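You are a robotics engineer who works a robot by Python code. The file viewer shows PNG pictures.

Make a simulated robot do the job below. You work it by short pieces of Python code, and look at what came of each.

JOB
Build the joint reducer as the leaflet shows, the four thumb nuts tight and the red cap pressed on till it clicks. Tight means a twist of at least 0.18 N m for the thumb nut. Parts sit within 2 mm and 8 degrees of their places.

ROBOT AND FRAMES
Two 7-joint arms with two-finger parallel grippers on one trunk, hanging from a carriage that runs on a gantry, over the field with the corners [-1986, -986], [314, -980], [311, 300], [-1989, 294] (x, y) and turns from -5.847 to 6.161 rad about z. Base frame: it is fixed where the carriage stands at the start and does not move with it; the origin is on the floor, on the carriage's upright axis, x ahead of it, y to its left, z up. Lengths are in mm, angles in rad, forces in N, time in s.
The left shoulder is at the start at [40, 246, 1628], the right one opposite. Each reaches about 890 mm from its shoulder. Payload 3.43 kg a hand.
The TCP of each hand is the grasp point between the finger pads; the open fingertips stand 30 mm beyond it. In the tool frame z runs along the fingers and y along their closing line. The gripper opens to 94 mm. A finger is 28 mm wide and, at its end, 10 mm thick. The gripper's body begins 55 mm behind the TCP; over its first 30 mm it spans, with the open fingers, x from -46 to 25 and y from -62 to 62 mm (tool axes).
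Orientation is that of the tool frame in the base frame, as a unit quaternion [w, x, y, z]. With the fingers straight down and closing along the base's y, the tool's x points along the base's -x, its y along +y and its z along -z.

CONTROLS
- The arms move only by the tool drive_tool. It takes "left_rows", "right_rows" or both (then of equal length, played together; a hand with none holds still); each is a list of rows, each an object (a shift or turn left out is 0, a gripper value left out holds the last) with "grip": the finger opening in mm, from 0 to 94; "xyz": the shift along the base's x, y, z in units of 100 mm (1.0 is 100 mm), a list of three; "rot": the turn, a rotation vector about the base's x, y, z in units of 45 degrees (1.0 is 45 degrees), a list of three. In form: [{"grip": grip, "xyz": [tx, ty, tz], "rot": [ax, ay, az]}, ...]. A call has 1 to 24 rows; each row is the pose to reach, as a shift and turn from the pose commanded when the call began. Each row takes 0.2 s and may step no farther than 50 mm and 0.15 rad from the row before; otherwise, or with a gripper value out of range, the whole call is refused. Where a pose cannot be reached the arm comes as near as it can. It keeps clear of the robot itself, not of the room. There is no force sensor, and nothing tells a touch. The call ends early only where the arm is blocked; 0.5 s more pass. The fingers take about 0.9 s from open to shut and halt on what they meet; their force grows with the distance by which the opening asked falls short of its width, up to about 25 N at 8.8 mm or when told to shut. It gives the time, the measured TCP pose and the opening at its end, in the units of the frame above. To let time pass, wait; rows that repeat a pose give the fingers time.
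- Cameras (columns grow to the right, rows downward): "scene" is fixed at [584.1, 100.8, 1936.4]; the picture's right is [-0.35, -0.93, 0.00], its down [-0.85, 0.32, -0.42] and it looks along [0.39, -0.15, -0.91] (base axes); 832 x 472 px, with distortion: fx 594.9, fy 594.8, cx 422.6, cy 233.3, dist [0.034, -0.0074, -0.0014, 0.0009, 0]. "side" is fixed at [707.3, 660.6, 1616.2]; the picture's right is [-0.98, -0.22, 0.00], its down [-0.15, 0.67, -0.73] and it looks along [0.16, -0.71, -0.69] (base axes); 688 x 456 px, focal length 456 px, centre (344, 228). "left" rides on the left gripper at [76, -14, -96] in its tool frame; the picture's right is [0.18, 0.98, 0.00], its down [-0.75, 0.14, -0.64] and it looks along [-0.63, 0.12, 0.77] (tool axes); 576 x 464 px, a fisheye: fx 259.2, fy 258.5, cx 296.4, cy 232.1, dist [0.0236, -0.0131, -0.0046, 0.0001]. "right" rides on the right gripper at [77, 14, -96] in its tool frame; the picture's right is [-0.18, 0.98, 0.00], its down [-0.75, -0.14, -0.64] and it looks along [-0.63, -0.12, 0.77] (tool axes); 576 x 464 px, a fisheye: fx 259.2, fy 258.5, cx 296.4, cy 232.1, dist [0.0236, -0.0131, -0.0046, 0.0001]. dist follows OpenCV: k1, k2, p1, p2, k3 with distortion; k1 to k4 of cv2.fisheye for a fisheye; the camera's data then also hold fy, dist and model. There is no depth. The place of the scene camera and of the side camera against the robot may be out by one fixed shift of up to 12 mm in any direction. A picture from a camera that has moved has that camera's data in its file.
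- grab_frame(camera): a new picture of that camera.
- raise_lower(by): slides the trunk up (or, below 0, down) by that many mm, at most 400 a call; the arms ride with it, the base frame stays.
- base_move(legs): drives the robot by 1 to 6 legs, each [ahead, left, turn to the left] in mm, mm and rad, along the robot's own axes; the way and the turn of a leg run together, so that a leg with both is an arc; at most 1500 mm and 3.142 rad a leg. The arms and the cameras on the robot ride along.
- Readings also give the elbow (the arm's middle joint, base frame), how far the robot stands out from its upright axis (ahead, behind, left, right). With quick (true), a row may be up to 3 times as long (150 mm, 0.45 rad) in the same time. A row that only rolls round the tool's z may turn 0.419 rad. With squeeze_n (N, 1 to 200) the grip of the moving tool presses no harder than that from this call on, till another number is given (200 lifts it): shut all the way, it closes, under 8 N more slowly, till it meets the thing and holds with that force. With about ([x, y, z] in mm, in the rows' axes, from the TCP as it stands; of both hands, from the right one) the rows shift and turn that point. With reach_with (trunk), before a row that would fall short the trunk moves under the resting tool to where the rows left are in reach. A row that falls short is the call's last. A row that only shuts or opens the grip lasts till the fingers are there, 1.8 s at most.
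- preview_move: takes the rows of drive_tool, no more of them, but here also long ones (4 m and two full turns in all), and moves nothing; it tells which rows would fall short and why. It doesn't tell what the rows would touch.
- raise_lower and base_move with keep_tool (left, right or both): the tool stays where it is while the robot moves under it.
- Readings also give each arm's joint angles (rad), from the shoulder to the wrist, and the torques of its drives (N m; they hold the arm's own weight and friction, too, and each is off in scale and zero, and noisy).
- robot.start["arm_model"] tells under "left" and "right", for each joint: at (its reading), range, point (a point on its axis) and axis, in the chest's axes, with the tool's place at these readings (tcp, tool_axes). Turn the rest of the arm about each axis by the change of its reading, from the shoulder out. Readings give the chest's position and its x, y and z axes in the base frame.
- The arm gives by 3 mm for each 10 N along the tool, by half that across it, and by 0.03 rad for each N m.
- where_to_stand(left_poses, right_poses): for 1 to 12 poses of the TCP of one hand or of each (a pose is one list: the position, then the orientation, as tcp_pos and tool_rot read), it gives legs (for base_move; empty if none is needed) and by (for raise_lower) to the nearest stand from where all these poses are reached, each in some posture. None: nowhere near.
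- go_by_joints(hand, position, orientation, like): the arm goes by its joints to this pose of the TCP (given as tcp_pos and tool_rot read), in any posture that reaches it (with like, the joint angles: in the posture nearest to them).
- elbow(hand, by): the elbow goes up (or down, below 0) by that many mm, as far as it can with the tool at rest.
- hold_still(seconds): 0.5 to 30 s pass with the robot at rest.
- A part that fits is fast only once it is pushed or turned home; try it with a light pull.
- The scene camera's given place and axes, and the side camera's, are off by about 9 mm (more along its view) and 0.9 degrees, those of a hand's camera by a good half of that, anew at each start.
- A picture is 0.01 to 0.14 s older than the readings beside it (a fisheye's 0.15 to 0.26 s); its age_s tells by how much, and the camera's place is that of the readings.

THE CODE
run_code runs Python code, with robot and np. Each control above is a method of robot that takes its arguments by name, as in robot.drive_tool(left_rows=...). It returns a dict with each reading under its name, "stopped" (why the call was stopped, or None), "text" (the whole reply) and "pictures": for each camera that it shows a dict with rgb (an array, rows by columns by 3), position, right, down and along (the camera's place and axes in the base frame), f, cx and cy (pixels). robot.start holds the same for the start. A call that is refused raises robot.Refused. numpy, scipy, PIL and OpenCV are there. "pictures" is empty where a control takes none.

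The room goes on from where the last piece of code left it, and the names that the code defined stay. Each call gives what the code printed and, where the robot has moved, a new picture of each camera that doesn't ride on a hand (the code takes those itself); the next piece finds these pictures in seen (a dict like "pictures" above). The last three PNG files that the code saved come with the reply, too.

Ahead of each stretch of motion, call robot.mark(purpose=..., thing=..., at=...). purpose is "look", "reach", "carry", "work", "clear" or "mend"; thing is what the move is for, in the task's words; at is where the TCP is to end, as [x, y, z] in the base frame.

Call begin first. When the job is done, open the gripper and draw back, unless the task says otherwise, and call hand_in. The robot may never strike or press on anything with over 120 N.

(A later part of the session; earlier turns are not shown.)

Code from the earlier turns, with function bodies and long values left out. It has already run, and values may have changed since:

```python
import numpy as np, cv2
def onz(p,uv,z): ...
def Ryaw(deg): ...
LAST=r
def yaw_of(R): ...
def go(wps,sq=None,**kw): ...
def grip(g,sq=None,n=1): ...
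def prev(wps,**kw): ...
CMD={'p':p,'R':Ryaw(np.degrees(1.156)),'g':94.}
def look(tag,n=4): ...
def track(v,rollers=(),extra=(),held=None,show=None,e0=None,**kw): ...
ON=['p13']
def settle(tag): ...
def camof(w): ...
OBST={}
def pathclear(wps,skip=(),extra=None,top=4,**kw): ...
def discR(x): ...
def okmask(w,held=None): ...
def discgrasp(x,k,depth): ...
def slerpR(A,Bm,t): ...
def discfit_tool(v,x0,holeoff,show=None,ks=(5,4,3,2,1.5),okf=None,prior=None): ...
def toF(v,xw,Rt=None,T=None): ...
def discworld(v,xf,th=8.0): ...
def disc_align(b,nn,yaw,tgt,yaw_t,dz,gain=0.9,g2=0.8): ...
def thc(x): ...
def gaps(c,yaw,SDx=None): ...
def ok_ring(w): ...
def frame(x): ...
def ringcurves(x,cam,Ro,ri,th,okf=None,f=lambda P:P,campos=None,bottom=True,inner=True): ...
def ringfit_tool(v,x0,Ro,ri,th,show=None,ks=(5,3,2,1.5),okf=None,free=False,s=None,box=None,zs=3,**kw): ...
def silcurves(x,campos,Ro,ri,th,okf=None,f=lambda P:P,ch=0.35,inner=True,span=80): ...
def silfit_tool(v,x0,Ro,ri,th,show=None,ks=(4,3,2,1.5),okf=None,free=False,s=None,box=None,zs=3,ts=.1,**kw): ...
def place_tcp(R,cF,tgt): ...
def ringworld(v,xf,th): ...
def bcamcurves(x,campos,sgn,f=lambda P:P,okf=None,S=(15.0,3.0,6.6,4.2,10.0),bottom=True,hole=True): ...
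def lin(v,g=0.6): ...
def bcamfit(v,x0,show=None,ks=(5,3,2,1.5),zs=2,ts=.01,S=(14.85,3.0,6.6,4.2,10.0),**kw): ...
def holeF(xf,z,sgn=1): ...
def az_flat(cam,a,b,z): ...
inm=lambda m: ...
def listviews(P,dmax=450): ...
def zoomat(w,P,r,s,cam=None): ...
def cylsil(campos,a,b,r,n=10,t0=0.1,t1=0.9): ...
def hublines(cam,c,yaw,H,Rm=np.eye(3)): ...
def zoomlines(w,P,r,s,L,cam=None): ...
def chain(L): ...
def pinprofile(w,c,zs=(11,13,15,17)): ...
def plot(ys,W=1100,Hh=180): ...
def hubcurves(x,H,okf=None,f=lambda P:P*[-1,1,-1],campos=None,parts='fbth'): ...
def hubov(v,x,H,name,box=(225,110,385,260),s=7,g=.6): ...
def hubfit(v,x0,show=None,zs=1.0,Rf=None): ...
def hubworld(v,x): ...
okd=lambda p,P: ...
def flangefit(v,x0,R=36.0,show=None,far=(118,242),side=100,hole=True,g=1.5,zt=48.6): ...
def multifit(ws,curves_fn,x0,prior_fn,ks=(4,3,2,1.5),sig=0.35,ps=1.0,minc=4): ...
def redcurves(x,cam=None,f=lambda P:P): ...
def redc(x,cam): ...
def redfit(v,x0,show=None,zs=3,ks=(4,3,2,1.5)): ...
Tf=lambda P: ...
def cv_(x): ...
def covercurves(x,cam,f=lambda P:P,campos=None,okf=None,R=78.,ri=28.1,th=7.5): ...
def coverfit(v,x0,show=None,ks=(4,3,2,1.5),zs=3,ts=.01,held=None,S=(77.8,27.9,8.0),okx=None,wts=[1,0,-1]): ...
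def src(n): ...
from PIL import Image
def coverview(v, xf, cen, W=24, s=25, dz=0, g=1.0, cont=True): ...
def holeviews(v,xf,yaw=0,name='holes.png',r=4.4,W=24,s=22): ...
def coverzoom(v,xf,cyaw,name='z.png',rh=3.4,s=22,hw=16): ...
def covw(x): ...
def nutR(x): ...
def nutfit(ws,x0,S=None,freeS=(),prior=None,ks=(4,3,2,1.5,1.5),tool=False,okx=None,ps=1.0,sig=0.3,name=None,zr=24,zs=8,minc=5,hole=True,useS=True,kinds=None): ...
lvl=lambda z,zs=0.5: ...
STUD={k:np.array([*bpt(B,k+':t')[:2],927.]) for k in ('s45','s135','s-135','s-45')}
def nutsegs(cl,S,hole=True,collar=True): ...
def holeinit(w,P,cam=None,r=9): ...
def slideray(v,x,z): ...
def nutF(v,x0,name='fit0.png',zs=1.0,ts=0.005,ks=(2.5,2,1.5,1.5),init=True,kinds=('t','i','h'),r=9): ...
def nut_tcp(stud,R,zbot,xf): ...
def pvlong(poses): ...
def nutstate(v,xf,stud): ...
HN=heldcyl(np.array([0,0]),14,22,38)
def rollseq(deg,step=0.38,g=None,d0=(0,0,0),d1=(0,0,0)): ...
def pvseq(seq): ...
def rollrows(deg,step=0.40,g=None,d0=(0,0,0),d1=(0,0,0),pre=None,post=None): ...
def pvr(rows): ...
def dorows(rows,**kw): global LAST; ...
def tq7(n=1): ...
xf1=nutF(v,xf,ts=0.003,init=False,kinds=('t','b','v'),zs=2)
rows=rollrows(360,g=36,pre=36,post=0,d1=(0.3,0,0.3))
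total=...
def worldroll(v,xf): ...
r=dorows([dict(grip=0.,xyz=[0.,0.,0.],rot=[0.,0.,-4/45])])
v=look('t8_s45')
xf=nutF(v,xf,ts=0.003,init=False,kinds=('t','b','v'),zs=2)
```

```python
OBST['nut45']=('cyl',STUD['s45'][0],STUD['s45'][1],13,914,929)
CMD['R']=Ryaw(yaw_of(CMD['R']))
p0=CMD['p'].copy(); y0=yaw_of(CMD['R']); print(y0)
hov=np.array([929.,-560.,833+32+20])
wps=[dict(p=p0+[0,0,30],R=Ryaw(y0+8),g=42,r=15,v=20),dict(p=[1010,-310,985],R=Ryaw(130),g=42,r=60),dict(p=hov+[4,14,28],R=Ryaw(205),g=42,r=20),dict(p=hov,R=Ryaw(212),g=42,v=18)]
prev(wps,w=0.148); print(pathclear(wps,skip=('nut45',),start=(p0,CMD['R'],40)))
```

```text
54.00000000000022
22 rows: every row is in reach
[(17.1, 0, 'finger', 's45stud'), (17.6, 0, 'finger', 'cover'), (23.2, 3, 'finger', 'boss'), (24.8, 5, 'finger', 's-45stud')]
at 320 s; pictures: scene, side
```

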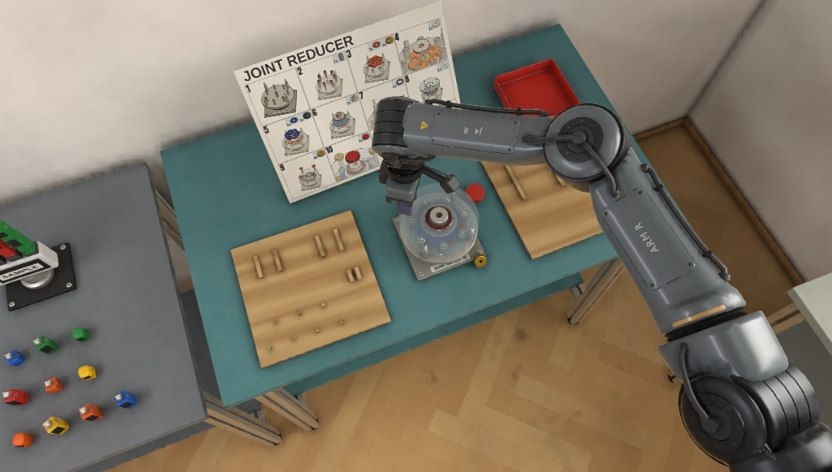

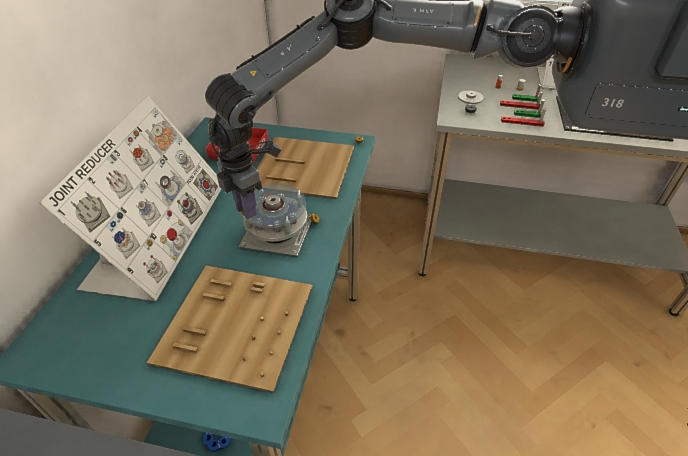

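```python
robot.mark(purpose='clear',thing='thumb nut',at=[float(p0[0]),float(p0[1]),float(p0[2]+30)])
r=grip(40)
robot.mark(purpose='reach',thing='thumb nut',at=[929.,-560.,856.])
r=go(wps,w=0.148)
v=settle('over_n3')
u=holeinit(v,[929,-560,833],r=12); c0=onz(camof(v),u,832.5); print(u,c0)
for roll in (-0.15,0.1):
    xn3,S_=nutfit([v],np.r_[c0[:2],833,0,0,roll],prior=lvl(833,1.0),name='fit0.png',ks=(2.5,2,1.5,1.5),zr=28,zs=14,kinds=('t','i','h'),minc=4)
Image.fromarray(v['rgb']).resize((1152,928),Image.LANCZOS).save('cur.png')
```

```text
[1 rows] t 321.0 tcp [1101.8  -60.1  950.4] err [-0.6  0.4  0.1] rerr [0.004 0.005 0.   ] gap 40.3 q [ 0.43  1.69 -0.97  1.06 -1.14  0.35  1.69] tq [5.72, 21.73, 5.99, -2.76, 0.2, 0.04, 0.13] chest 1292.5 
[22 rows] t 325.8 tcp [ 927.1 -560.4  883.9] err [-1.9 -0.4 -1.1] rerr [0.002 0.001 0.003] gap 42.4 q [ 1.1   2.5  -2.56  1.58 -0.28  0.36 -1.43] tq [-14.1, 6.9, 1.98, -3.34, 0.35, -0.11, 0.13] chest 1295.7 
look over_n3 138 n 4 of 5 tcp [ 928.11 -560.02  883.79] err [-0.89 -0.02 -1.21] [-0.0012  0.0008 -0.    ]
[305. 181.] [ 929.1109119  -561.09144039  832.5       ]
nutfit n 58 rms 0.83 c [ 929.32 -560.27  834.  ] tilt [-0.1   0.02] roll -13.2 sg [0.23 0.12 0.46] [0.27 0.27 1.45] {}
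nutfit n 58 rms 0.87 c [ 929.41 -560.2   834.23] tilt [-0.09 -0.05] roll 13.0 sg [0.23 0.12 0.47] [0.27 0.27 1.46] {}
at 326 s; pictures: scene, side, fit0.png, cur.png
```

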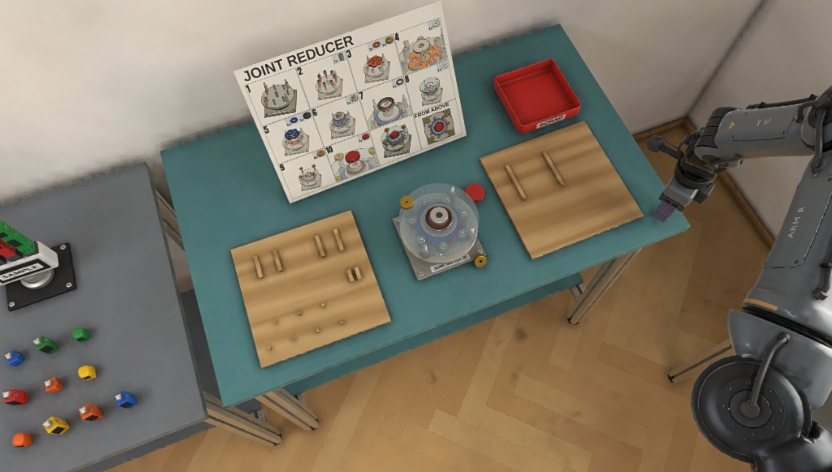

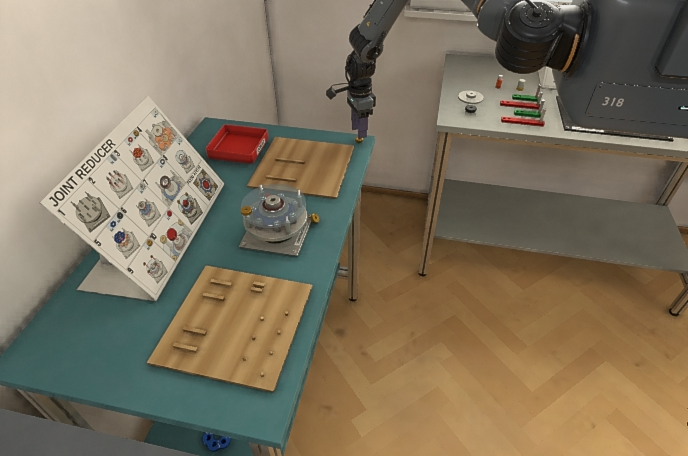

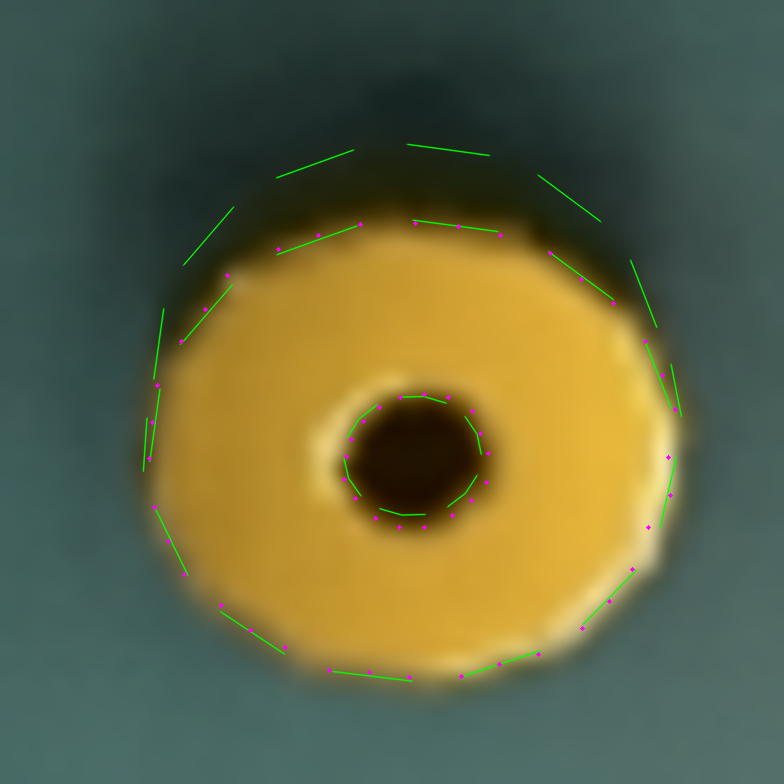

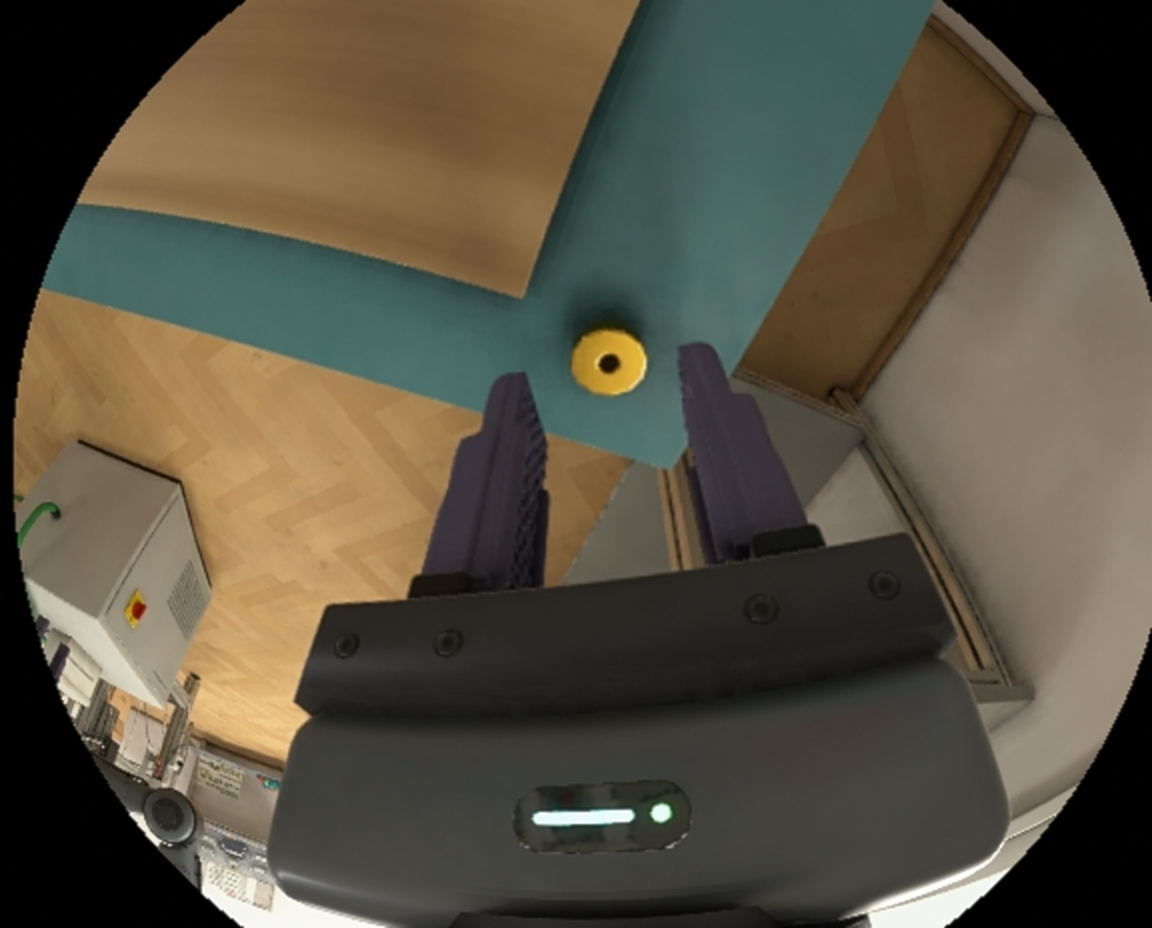

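```python
print('board corner',onz(camof(v),np.array([262.,148.]),827.3))
xn3=slideray(v,xn3,833.2); d=xn3[:3]-v['tcp']; print(xn3[:3],d)
d[:2]-=[0.4,0.2]
wps=[dict(p=CMD['p']+[d[0],d[1],-12],R=Ryaw(225),r=8,v=12),dict(p=CMD['p']+[d[0],d[1],d[2]+22.8],R=Ryaw(225),g=36,v=12)]
prev(wps)
r=go(wps)
v=settle('at_n3')
xf=nutF(v,[0,0,-22.8,0,0,0])
```

```text
board corner [ 939.36829691 -527.65645594  827.3       ]
[ 928.89670947 -560.44227271  833.2       ] [  0.78466811  -0.41743252 -50.59187681]
8 rows: every row is in reach
[8 rows] t 328.4 tcp [ 929.  -560.6  856.8] err [-0.4  0.  -0.4] rerr [ 0.002 -0.004  0.   ] gap 35.7 q [ 1.24  2.53 -2.57  1.52 -0.38  0.32 -1.74] tq [-14.67, 5.87, 2.7, -2.67, 0.3, 0.0, 0.13] chest 1296.2 
look at_n3 139 n 4 of 5 tcp [ 929.28 -560.48  857.49] err [-0.11  0.13  0.29] [-0.0003  0.0012  0.0004]
nutfit n 58 rms 0.95 c [ -0.89  -0.18 -23.09] tilt [0.27 0.09] roll -2.4 sg [0.24 0.06 0.37] [0.27 0.26 1.32] {}
at 329 s; pictures: scene, side, fit0.png
```

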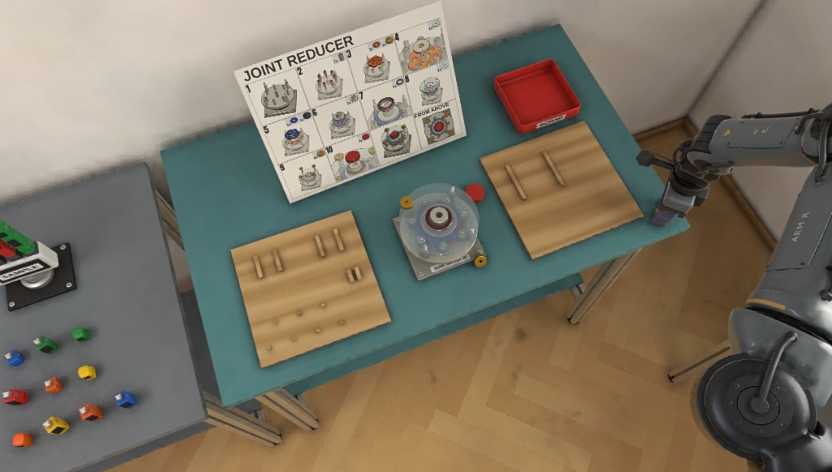

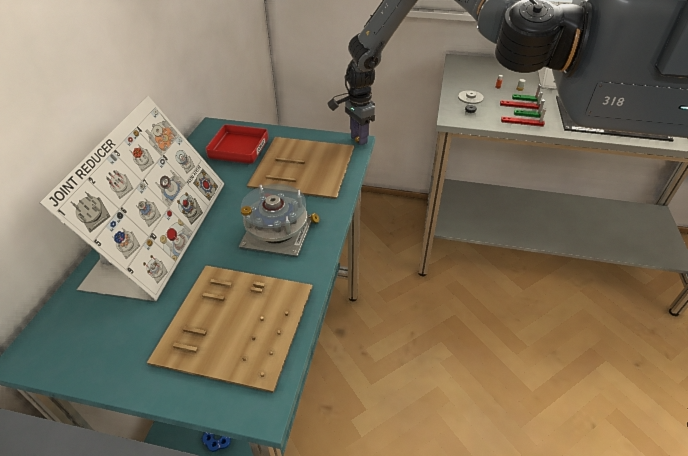

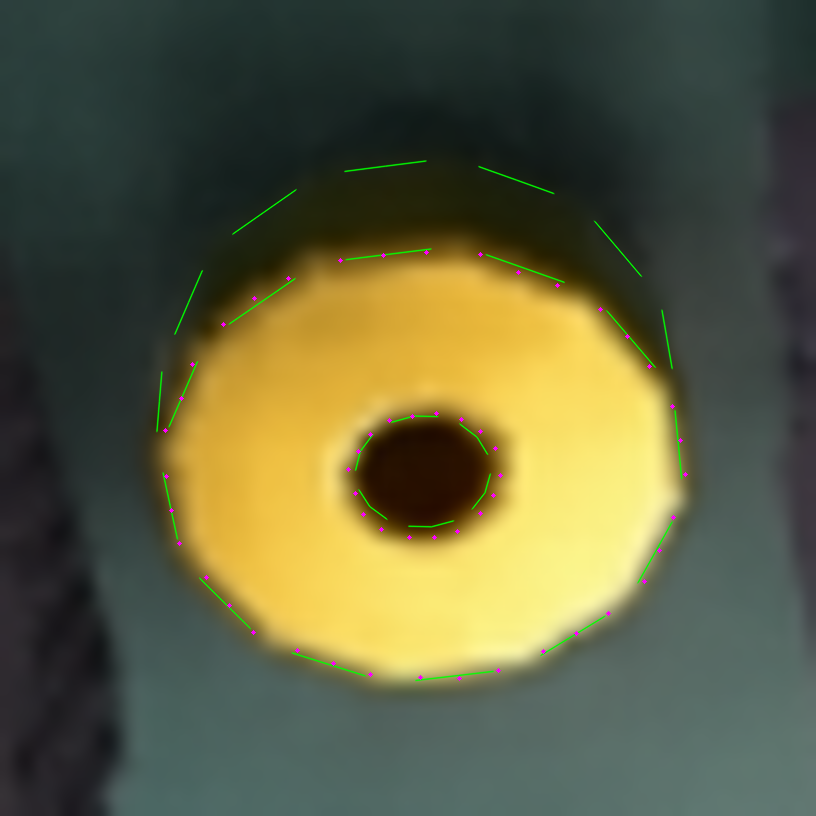

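```python
r=grip(0,200)
v=settle('held_n3')
xf=nutF(v,xf*[1,0,1,0,0,0],ts=0.003,init=False)
xf=np.array([xf[0]+0.3,0,xf[2],0,0,0])
def pvyaw(poses):
    """poses: list of (P,yaw deg unwrapped), from CMD with unwrapped yaw YAW"""
    rows=[dict(xyz=[float(t) for t in (np.array(P)-CMD['p'])/100],rot=[0.,0.,float((a-YAW)/45)]) for P,a in poses]
    r=robot.preview_move(right_rows=rows); print(r['text'][:420]); return r
YAW=225; p0=CMD['p'].copy()
for Y0 in (365,375):
    tg=nut_tcp('s135',Ryaw(Y0),933,xf); lo=tg-[0,0,17]
    path=[(p0+[0,0,35],229),([975,-310,985],290),(tg+[-3,-18,20],Y0-3),(tg,Y0),(lo,Y0)]
    for end in (-5,-15,-25):
        print(Y0,end); pvyaw(path+[(lo,Y0-120),(lo,Y0-240),(lo,20),(lo,end)])
```

```text
[1 rows] t 329.7 tcp [ 928.8 -560.7  856.8] err [-0.6 -0.1 -0.4] rerr [ 0.002 -0.004  0.   ] gap 24.4 q [ 1.24  2.53 -2.57  1.52 -0.38  0.32 -1.73] tq [-14.51, 5.4, 2.6, -3.43, 0.25, 0.06, 0.06] chest 1296.2 
look held_n3 140 n 4 of 5 tcp [ 929.16 -560.49  857.41] err [-0.23  0.12  0.2 ] [-0.0004  0.0014  0.0004]
nutfit n 37 rms 1.02 c [ -0.75  -0.19 -23.24] tilt [0.05 0.02] roll -1.8 sg [0.34 0.1  0.53] [0.17 0.17 2.08] {}
365 -5
every row is in reach
365 -15
every row is in reach
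365 -25
right hand would fall short: row 9 (row 9: joint 5, 7 at its end (1 is at the shoulder); short by 0.0 mm and 0.209 rad; another posture of the arm reaches the last pose; with reach_with the robot looks for a place from which the rows are in reach)
375 -5
every row is in reach
375 -15
every row is in reach
375 -25
right hand would fall short: row 9 (row 9: joint 5, 7 at its end (1 is at the shoulder); short by 1.0 mm and 0.209 rad; another posture of the arm reaches the last pose; with reach_with the robot looks for a place from which the rows are in reach)
at 330 s; pictures: scene, side, fit0.png
```

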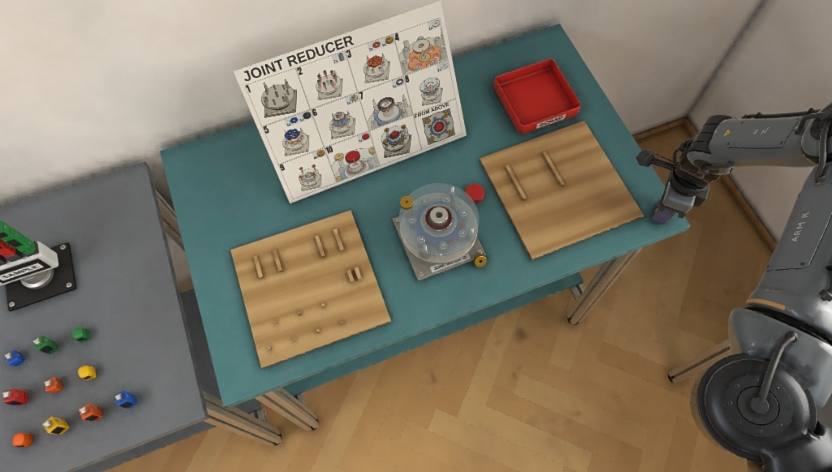

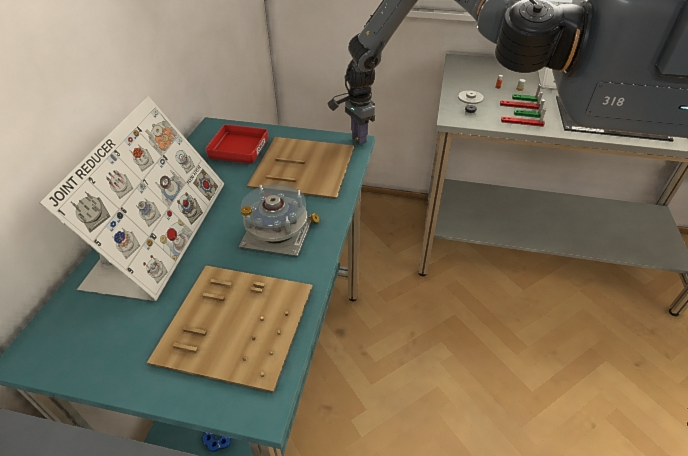

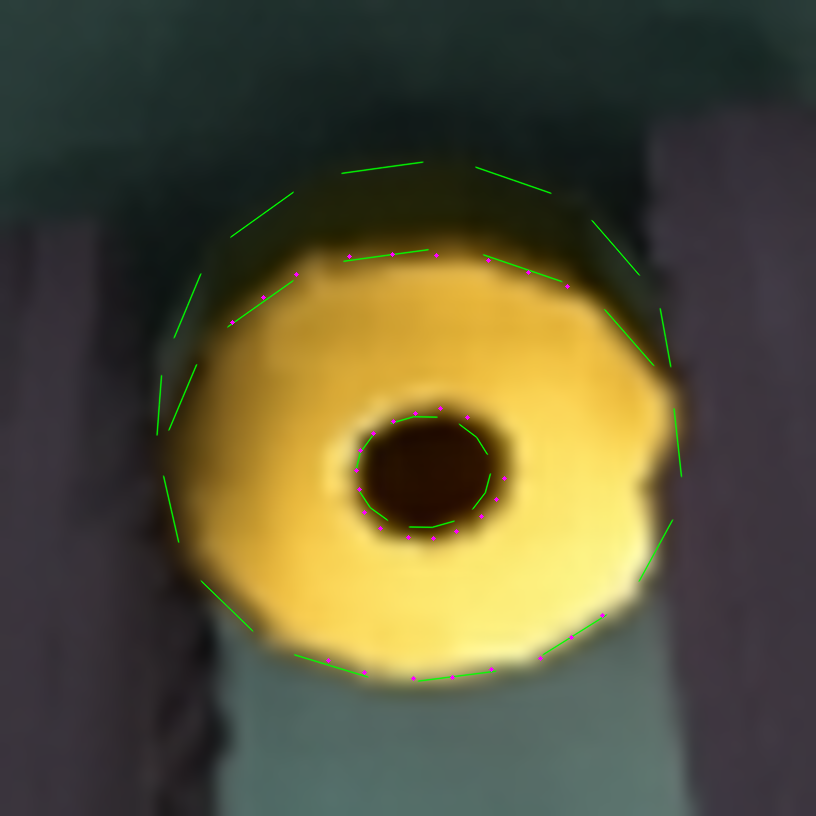

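```python
for Y0 in (385,395,405):
    tg=nut_tcp('s135',Ryaw(Y0),933,xf); lo=tg-[0,0,17]
    path=[(p0+[0,0,35],229),([975,-310,985],300),(tg+[-3,-18,20],Y0-3),(tg,Y0),(lo,Y0)]
    print(Y0); pvyaw(path+[(lo,Y0-120),(lo,Y0-240),(lo,20),(lo,-8)])
```

```text
385
every row is in reach
395
every row is in reach
405
right hand would fall short: row 3, 5 (row 3: joint 2, 7 at its end (1 is at the shoulder); short by 3.0 mm and 0.035 rad; another posture of the arm reaches the last pose; with reach_with the robot looks for a place from which the rows are in reach)
at 330 s; pictures: scene, side
```

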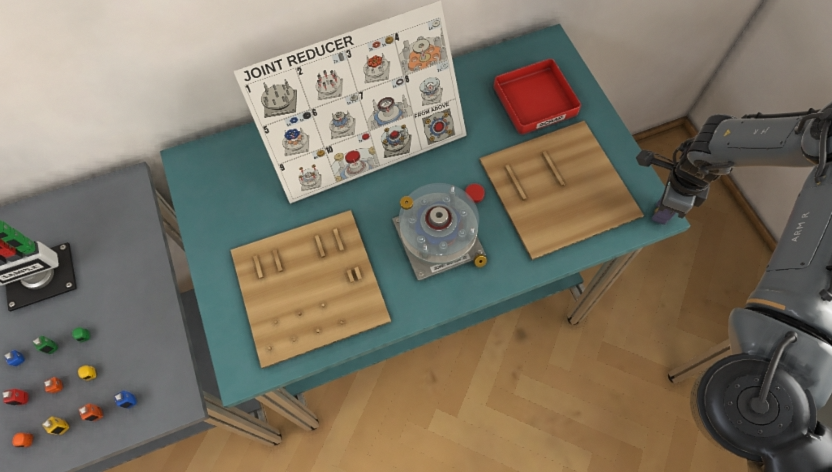

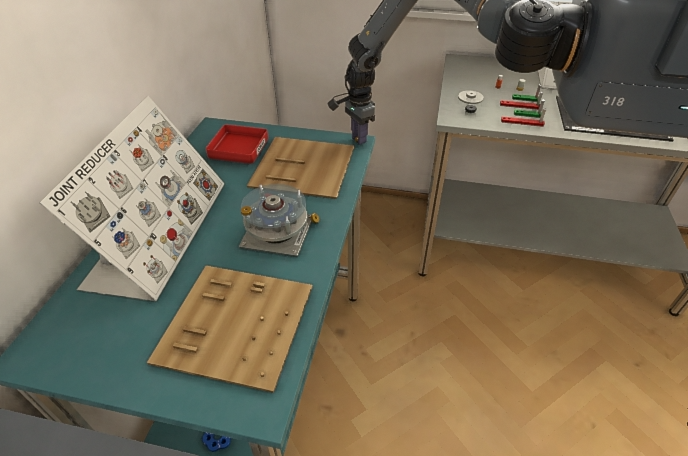

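```python
Y0=386; ST='s135'
tg=nut_tcp(ST,Ryaw(Y0),932,xf)+[1.0,-1.3,-1.0]; print(tg)
wps=[dict(p=p0+[0,0,38],R=Ryaw(232),r=25,v=25),dict(p=[970,-315,985],R=Ryaw(300),r=70),dict(p=tg+[-3,-22,20],R=Ryaw(Y0-8),r=18),dict(p=tg,R=Ryaw(Y0),v=14)]
prev(wps,w=0.148); print(pathclear(wps))
```

```text
[1005.28971642  -60.21675119  968.23850137]
23 rows: every row is in reach
[(11.2, 25, 'finger', 's135stud'), (12.7, 0, 'finger', 'table'), (17.5, 0, 'finger', 'boardR'), (24.2, 25, 'finger', 'cover')]
at 330 s; pictures: scene, side
```

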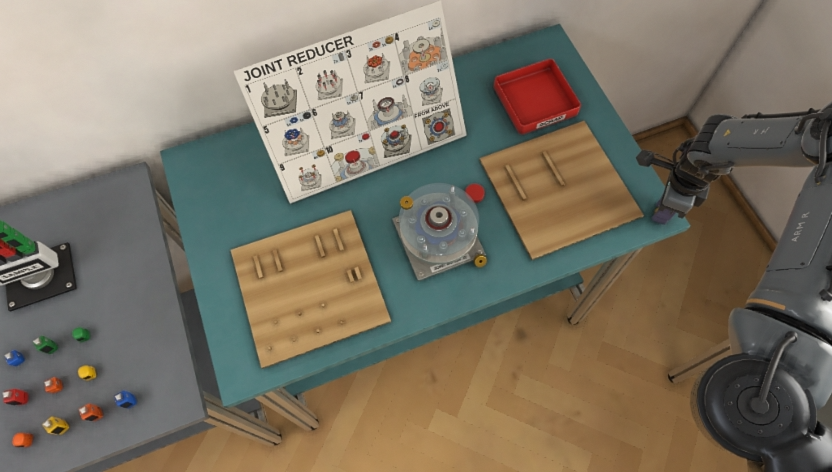

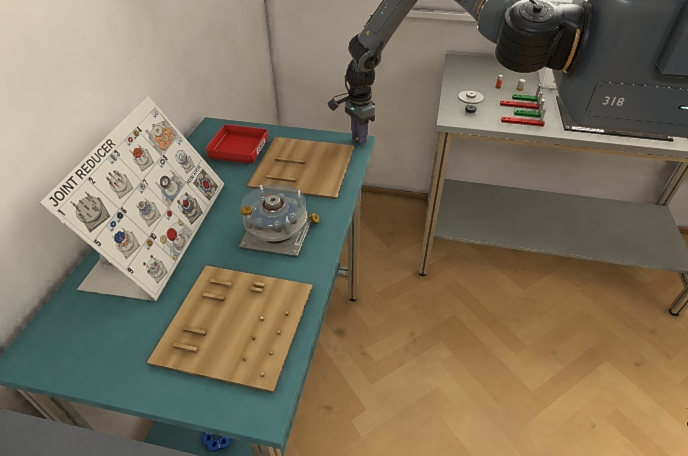

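```python
robot.mark(purpose='carry',thing='thumb nut',at=[float(a) for a in tg])
r=go(wps,w=0.148)
v=settle('hov_s135')
EX=[]
def chk(tag=None,fit=True,show=None):
    global v,xf1
    if tag: v=settle(tag)
    track(v,rollers=ON,held=HN,show=show)
    if fit: xf1=nutF(v,xf,ts=0.003,init=False,kinds=('t','b','v'),zs=2)
    return nutstate(v,xf,ST)
bot,ax=chk(show='trk.png')
```

```text
[23 rows] t 335.3 tcp [1005.1  -59.6  967.7] err [-0.2  0.6 -0.5] rerr [ 0.004  0.001 -0.002] gap 24.4 q [-0.74  2.4  -1.    1.69  0.35  0.46 -3.  ] tq [9.29, 14.79, -3.64, -4.52, 0.2, 0.12, 0.07] chest 1293.9 
look hov_s135 141 n 4 of 5 tcp [1005.38  -60.22  967.93] err [ 0.09  0.   -0.31] [ 0.0028 -0.0023 -0.0026]
track hov_s135 e [-0.89  0.92  0.54] [ 0.0007 -0.0013  0.0003] n 157 med 0.21 tool [1004.48  -59.3   968.47]
nutfit n 22 rms 0.29 c [ -0.03  -0.19 -24.54] tilt [0.   0.01] roll -3.6 sg [0.28 0.12 0.44] [0.17 0.17 1.75] {}
nut bottom-stud [  0.33  -0.25 931.23] top z 945.23 tilt [-0.2 -0.2] tool-cmd [-0.81  0.92  0.23] yaw 25.9
at 336 s; pictures: scene, side, trk.png, fit0.png
```

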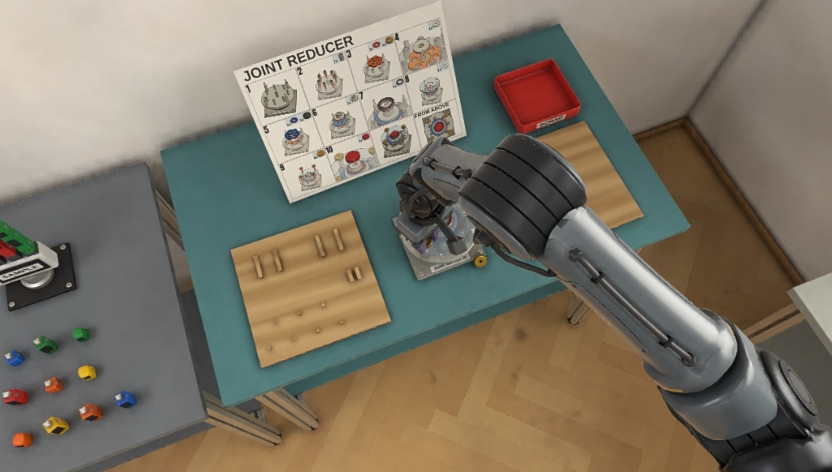

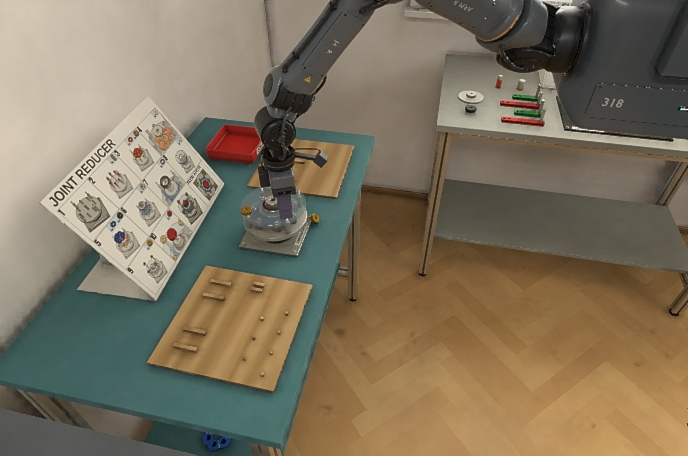

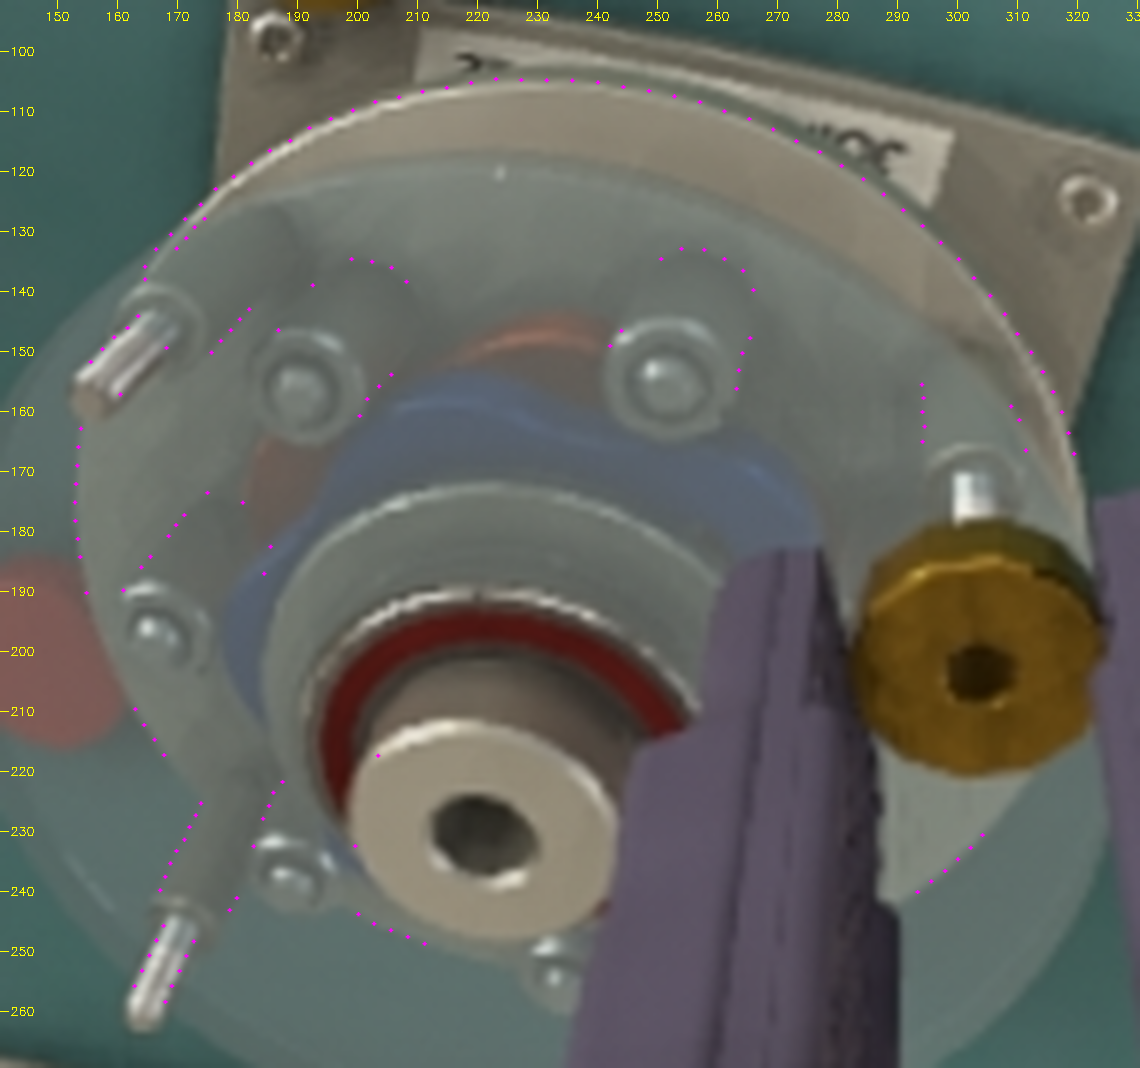

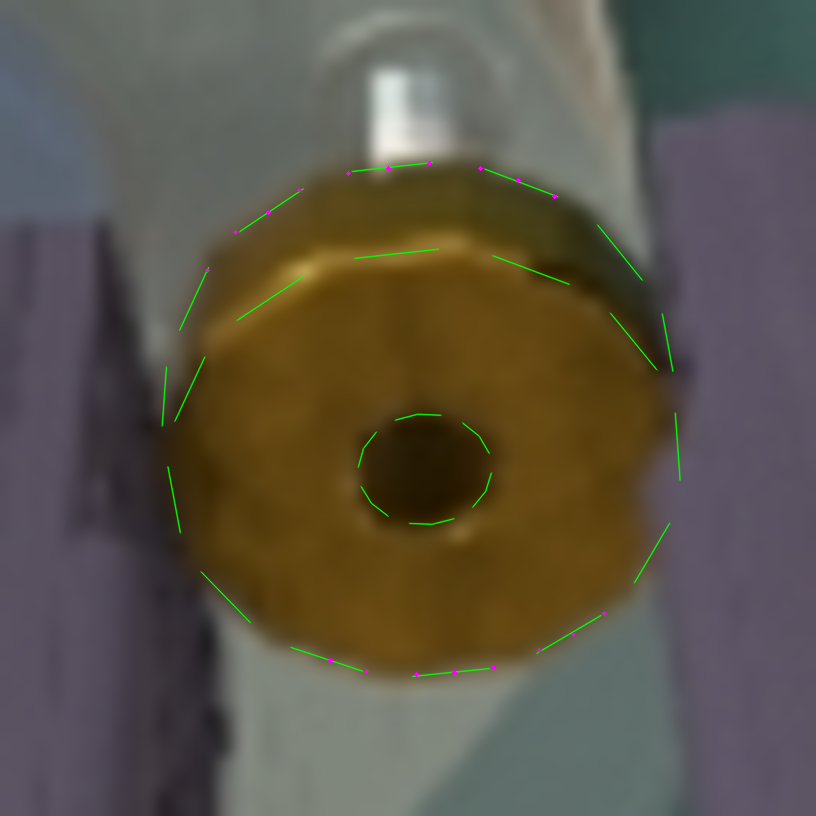

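```python
xf=np.array([-0.2,-0.1,-24.1,0,0,0])
bot,ax=nutstate(v,xf,ST); d=STUD[ST]-bot
r=go([dict(p=CMD['p']+[d[0],d[1],-2.5],R=CMD['R'],v=3,r=1),dict(p=CMD['p']+[d[0],d[1],919.1-1.3-bot[2]],R=CMD['R'],v=4)])
bot,ax=chk('in_s135')
```

```text
nut bottom-stud [  0.6   -0.23 930.37] top z 944.37 tilt [-0.2 -0.2] tool-cmd [-0.81  0.92  0.23] yaw 25.9
[4 rows] t 336.7 tcp [1003.2  -59.2  956.1] err [-1.5  0.8  0.4] rerr [ 0.004  0.001 -0.002] gap 24.2 q [-0.76  2.38 -0.98  1.68  0.34  0.44 -3.  ] tq [8.1, 12.57, -2.89, -3.78, 0.11, -0.24, 0.08] chest 1294.1 
look in_s135 142 n 4 of 5 tcp [1002.61  -58.51  956.45] err [-2.08  1.48  0.78] [ 0.0047 -0.0006 -0.0023]
track in_s135 e [ 0.98 -0.33  1.1 ] [-0.0003 -0.0023 -0.    ] n 157 med 0.19 tool [1003.59  -58.84  957.54]
nutfit n 23 rms 0.43 c [ -0.07  -0.2  -24.64] tilt [0.01 0.01] roll -2.8 sg [0.28 0.11 0.44] [0.17 0.17 1.71] {}
nut bottom-stud [ -0.32   0.27 919.44] top z 933.44 tilt [-0.17 -0.26] tool-cmd [-1.1   1.15  1.88] yaw 25.9
at 337 s; pictures: scene, side, fit0.png
```

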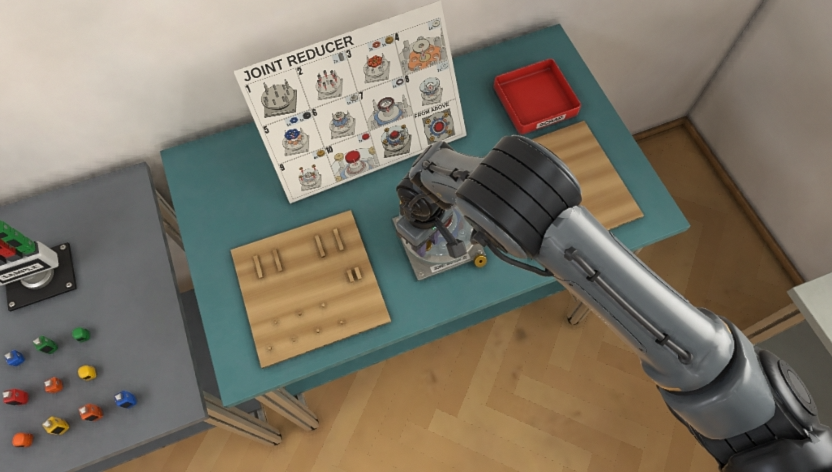

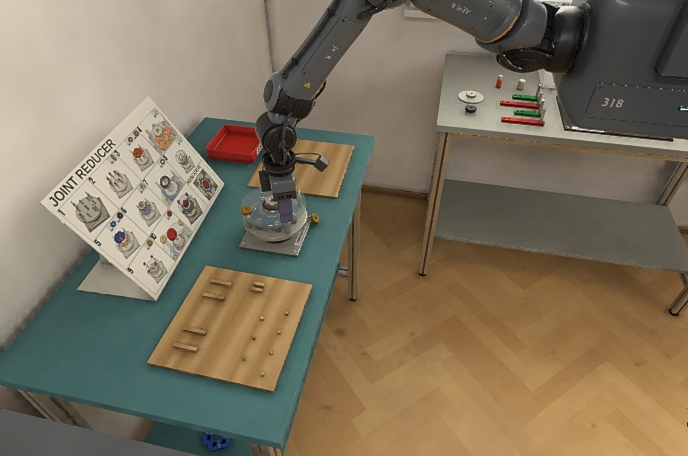

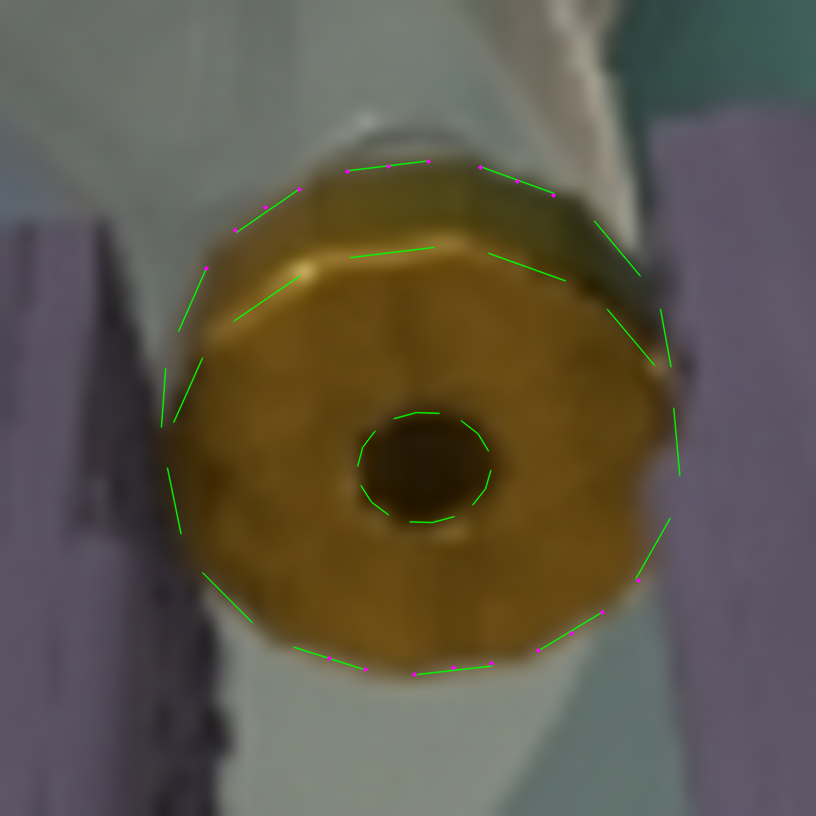

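```python
robot.mark(purpose='work',thing='thumb nut',at=[float(a) for a in CMD['p']])
rows=rollrows(-390,g=0,d0=(0,0,-0.3)); total=0
if pvr(rows):
    r=dorows(rows); total+=390
    bot,ax=chk('t1_s135')
    pvr(rollrows(390,g=36,pre=36,post=0))
```

```text
19 every row is in reach
[19 rows] t 341.7 tcp [1002.3  -59.7  955.4] err [-2.4  0.3  0. ] rerr [ 0.004 -0.002  0.008] gap 24.1 q [ 0.83  1.86 -1.33  1.59 -1.09  0.18  3.01] tq [3.55, 15.03, 7.8, -1.75, 0.36, 0.16, 0.01] chest 1293.5 
look t1_s135 143 n 4 of 5 tcp [1004.11  -59.39  955.93] err [-0.58  0.6   0.56] [ 0.0018 -0.0048  0.0057]
track t1_s135 e [-0.25  0.41  0.06] [-0.0001 -0.0006  0.0002] n 119 med 0.18 tool [1003.86  -58.98  956.  ]
nutfit n 22 rms 0.41 c [ -0.16  -0.12 -24.4 ] tilt [0.01 0.01] roll -1.5 sg [0.28 0.12 0.45] [0.17 0.17 1.79] {}
nut bottom-stud [ -0.02   0.12 917.89] top z 931.89 tilt [-0.31 -0.1 ] tool-cmd [-0.83  1.01  0.63] yaw 356.3
21 every row is in reach
at 342 s; pictures: scene, side, fit0.png
```

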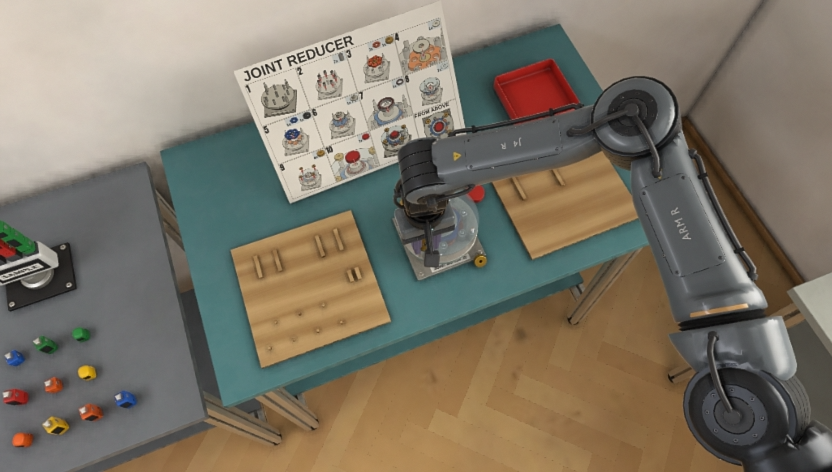

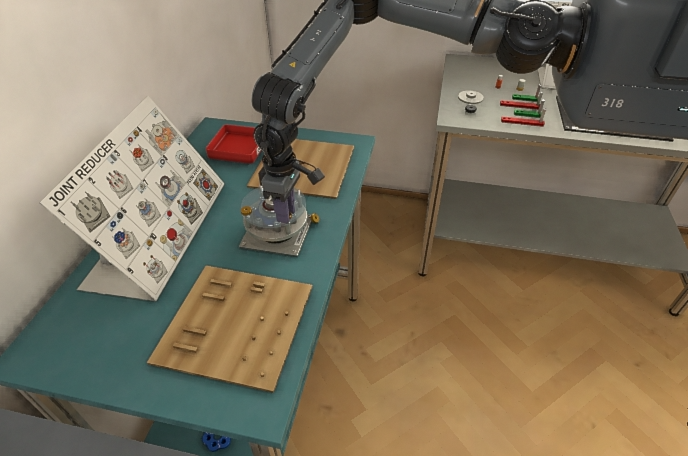

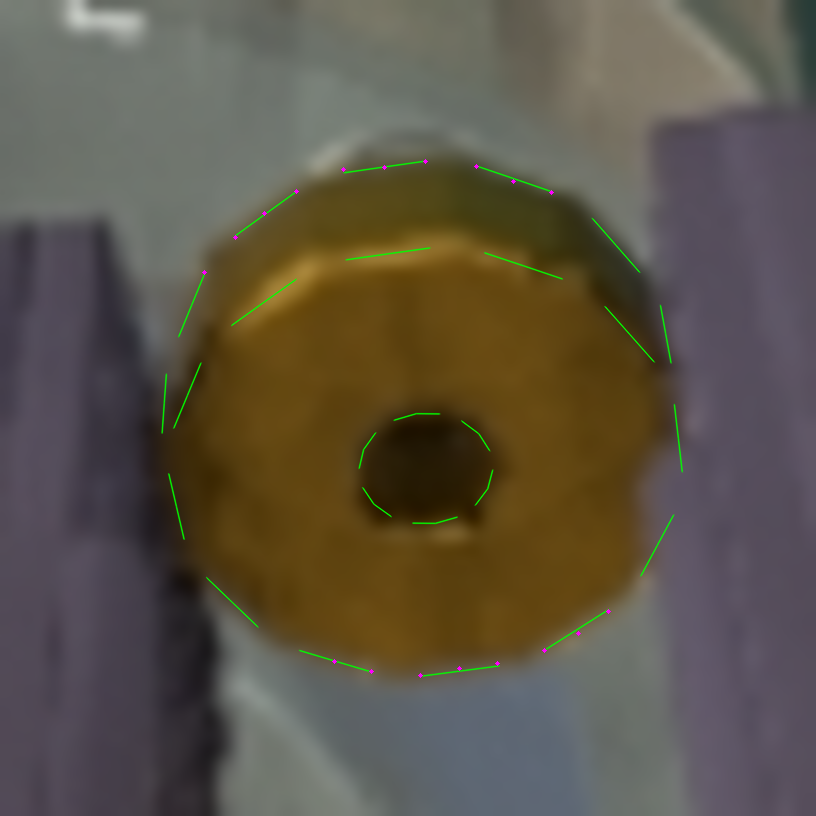

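```python
def regrip(deg,dz=0.):
    rows=rollrows(deg,g=36,pre=36,post=0,d1=(0,0,dz)); assert pvr(rows); return dorows(rows)
def stroke(deg,dz=None):
    global total
    dz=-deg/360 if dz is None else dz
    rows=rollrows(-deg,g=0,d0=(0,0,dz*0.55),d1=(0,0,dz*0.45)); assert pvr(rows); r=dorows(rows); total+=deg; return r
regrip(390,-1.5); stroke(390)
xf=xf+[0,0,1.7,0,0,0]
if abs(tq7()-0.1)<0.15 and LAST['right_finger_gap']<24.8:
    regrip(390); stroke(390)
print(total)
bot,ax=chk('t3_s135')
```

```text
21 every row is in reach
[21 rows] t 347.9 tcp [1002.8  -60.   953.6] err [-1.9 -0.  -0.3] rerr [0.002 0.    0.006] gap 24.5 q [-0.77  2.37 -0.97  1.68  0.33  0.44 -3.01] tq [9.37, 13.42, -3.42, -4.3, 0.35, 0.1, 0.06] chest 1294.4 
19 every row is in reach
[19 rows] t 352.4 tcp [1002.6  -58.9  952.6] err [-2.1  1.1 -0.2] rerr [ 0.     0.006 -0.   ] gap 24.4 q [ 0.84  1.85 -1.34  1.58 -1.09  0.19  3.01] tq [2.67, 15.18, 6.3, -2.81, 0.27, -0.61, 0.14] chest 1292.7 
21 every row is in reach
[21 rows] t 357.9 tcp [1002.4  -59.1  952.4] err [-2.3  0.9 -0.4] rerr [0.005 0.003 0.002] gap 24.4 q [-0.78  2.37 -0.98  1.68  0.34  0.44 -3.01] tq [8.72, 14.32, -3.82, -4.33, -0.06, -0.01, 0.13] chest 1292.7 
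19 every row is in reach
[19 rows] t 362.4 tcp [1001.9  -59.7  952.6] err [-2.8  0.3  0.9] rerr [ 0.002 -0.     0.002] gap 24.4 q [ 0.87  1.85 -1.36  1.58 -1.09  0.17  3.01] tq [3.19, 14.46, 7.16, -1.63, 0.36, -0.03, 0.08] chest 1294.8 
1170
look t3_s135 144 n 4 of 5 tcp [1004.1   -59.23  952.4 ] err [-0.59  0.76  0.7 ] [ 0.0017 -0.0017 -0.    ]
track t3_s135 e [-0.72  0.38  0.23] [-0.0009 -0.0005 -0.0005] n 116 med 0.19 tool [1003.39  -58.85  952.63]
nutfit n 24 rms 0.47 c [  0.67  -0.14 -23.31] tilt [0.01 0.01] roll 0.3 sg [0.28 0.11 0.43] [0.17 0.17 1.71] {}
nut bottom-stud [ -0.62   0.21 916.23] top z 930.23 tilt [-0.13 -0.05] tool-cmd [-1.3   1.14  0.93] yaw 356.0
at 363 s; pictures: scene, side, fit0.png
```

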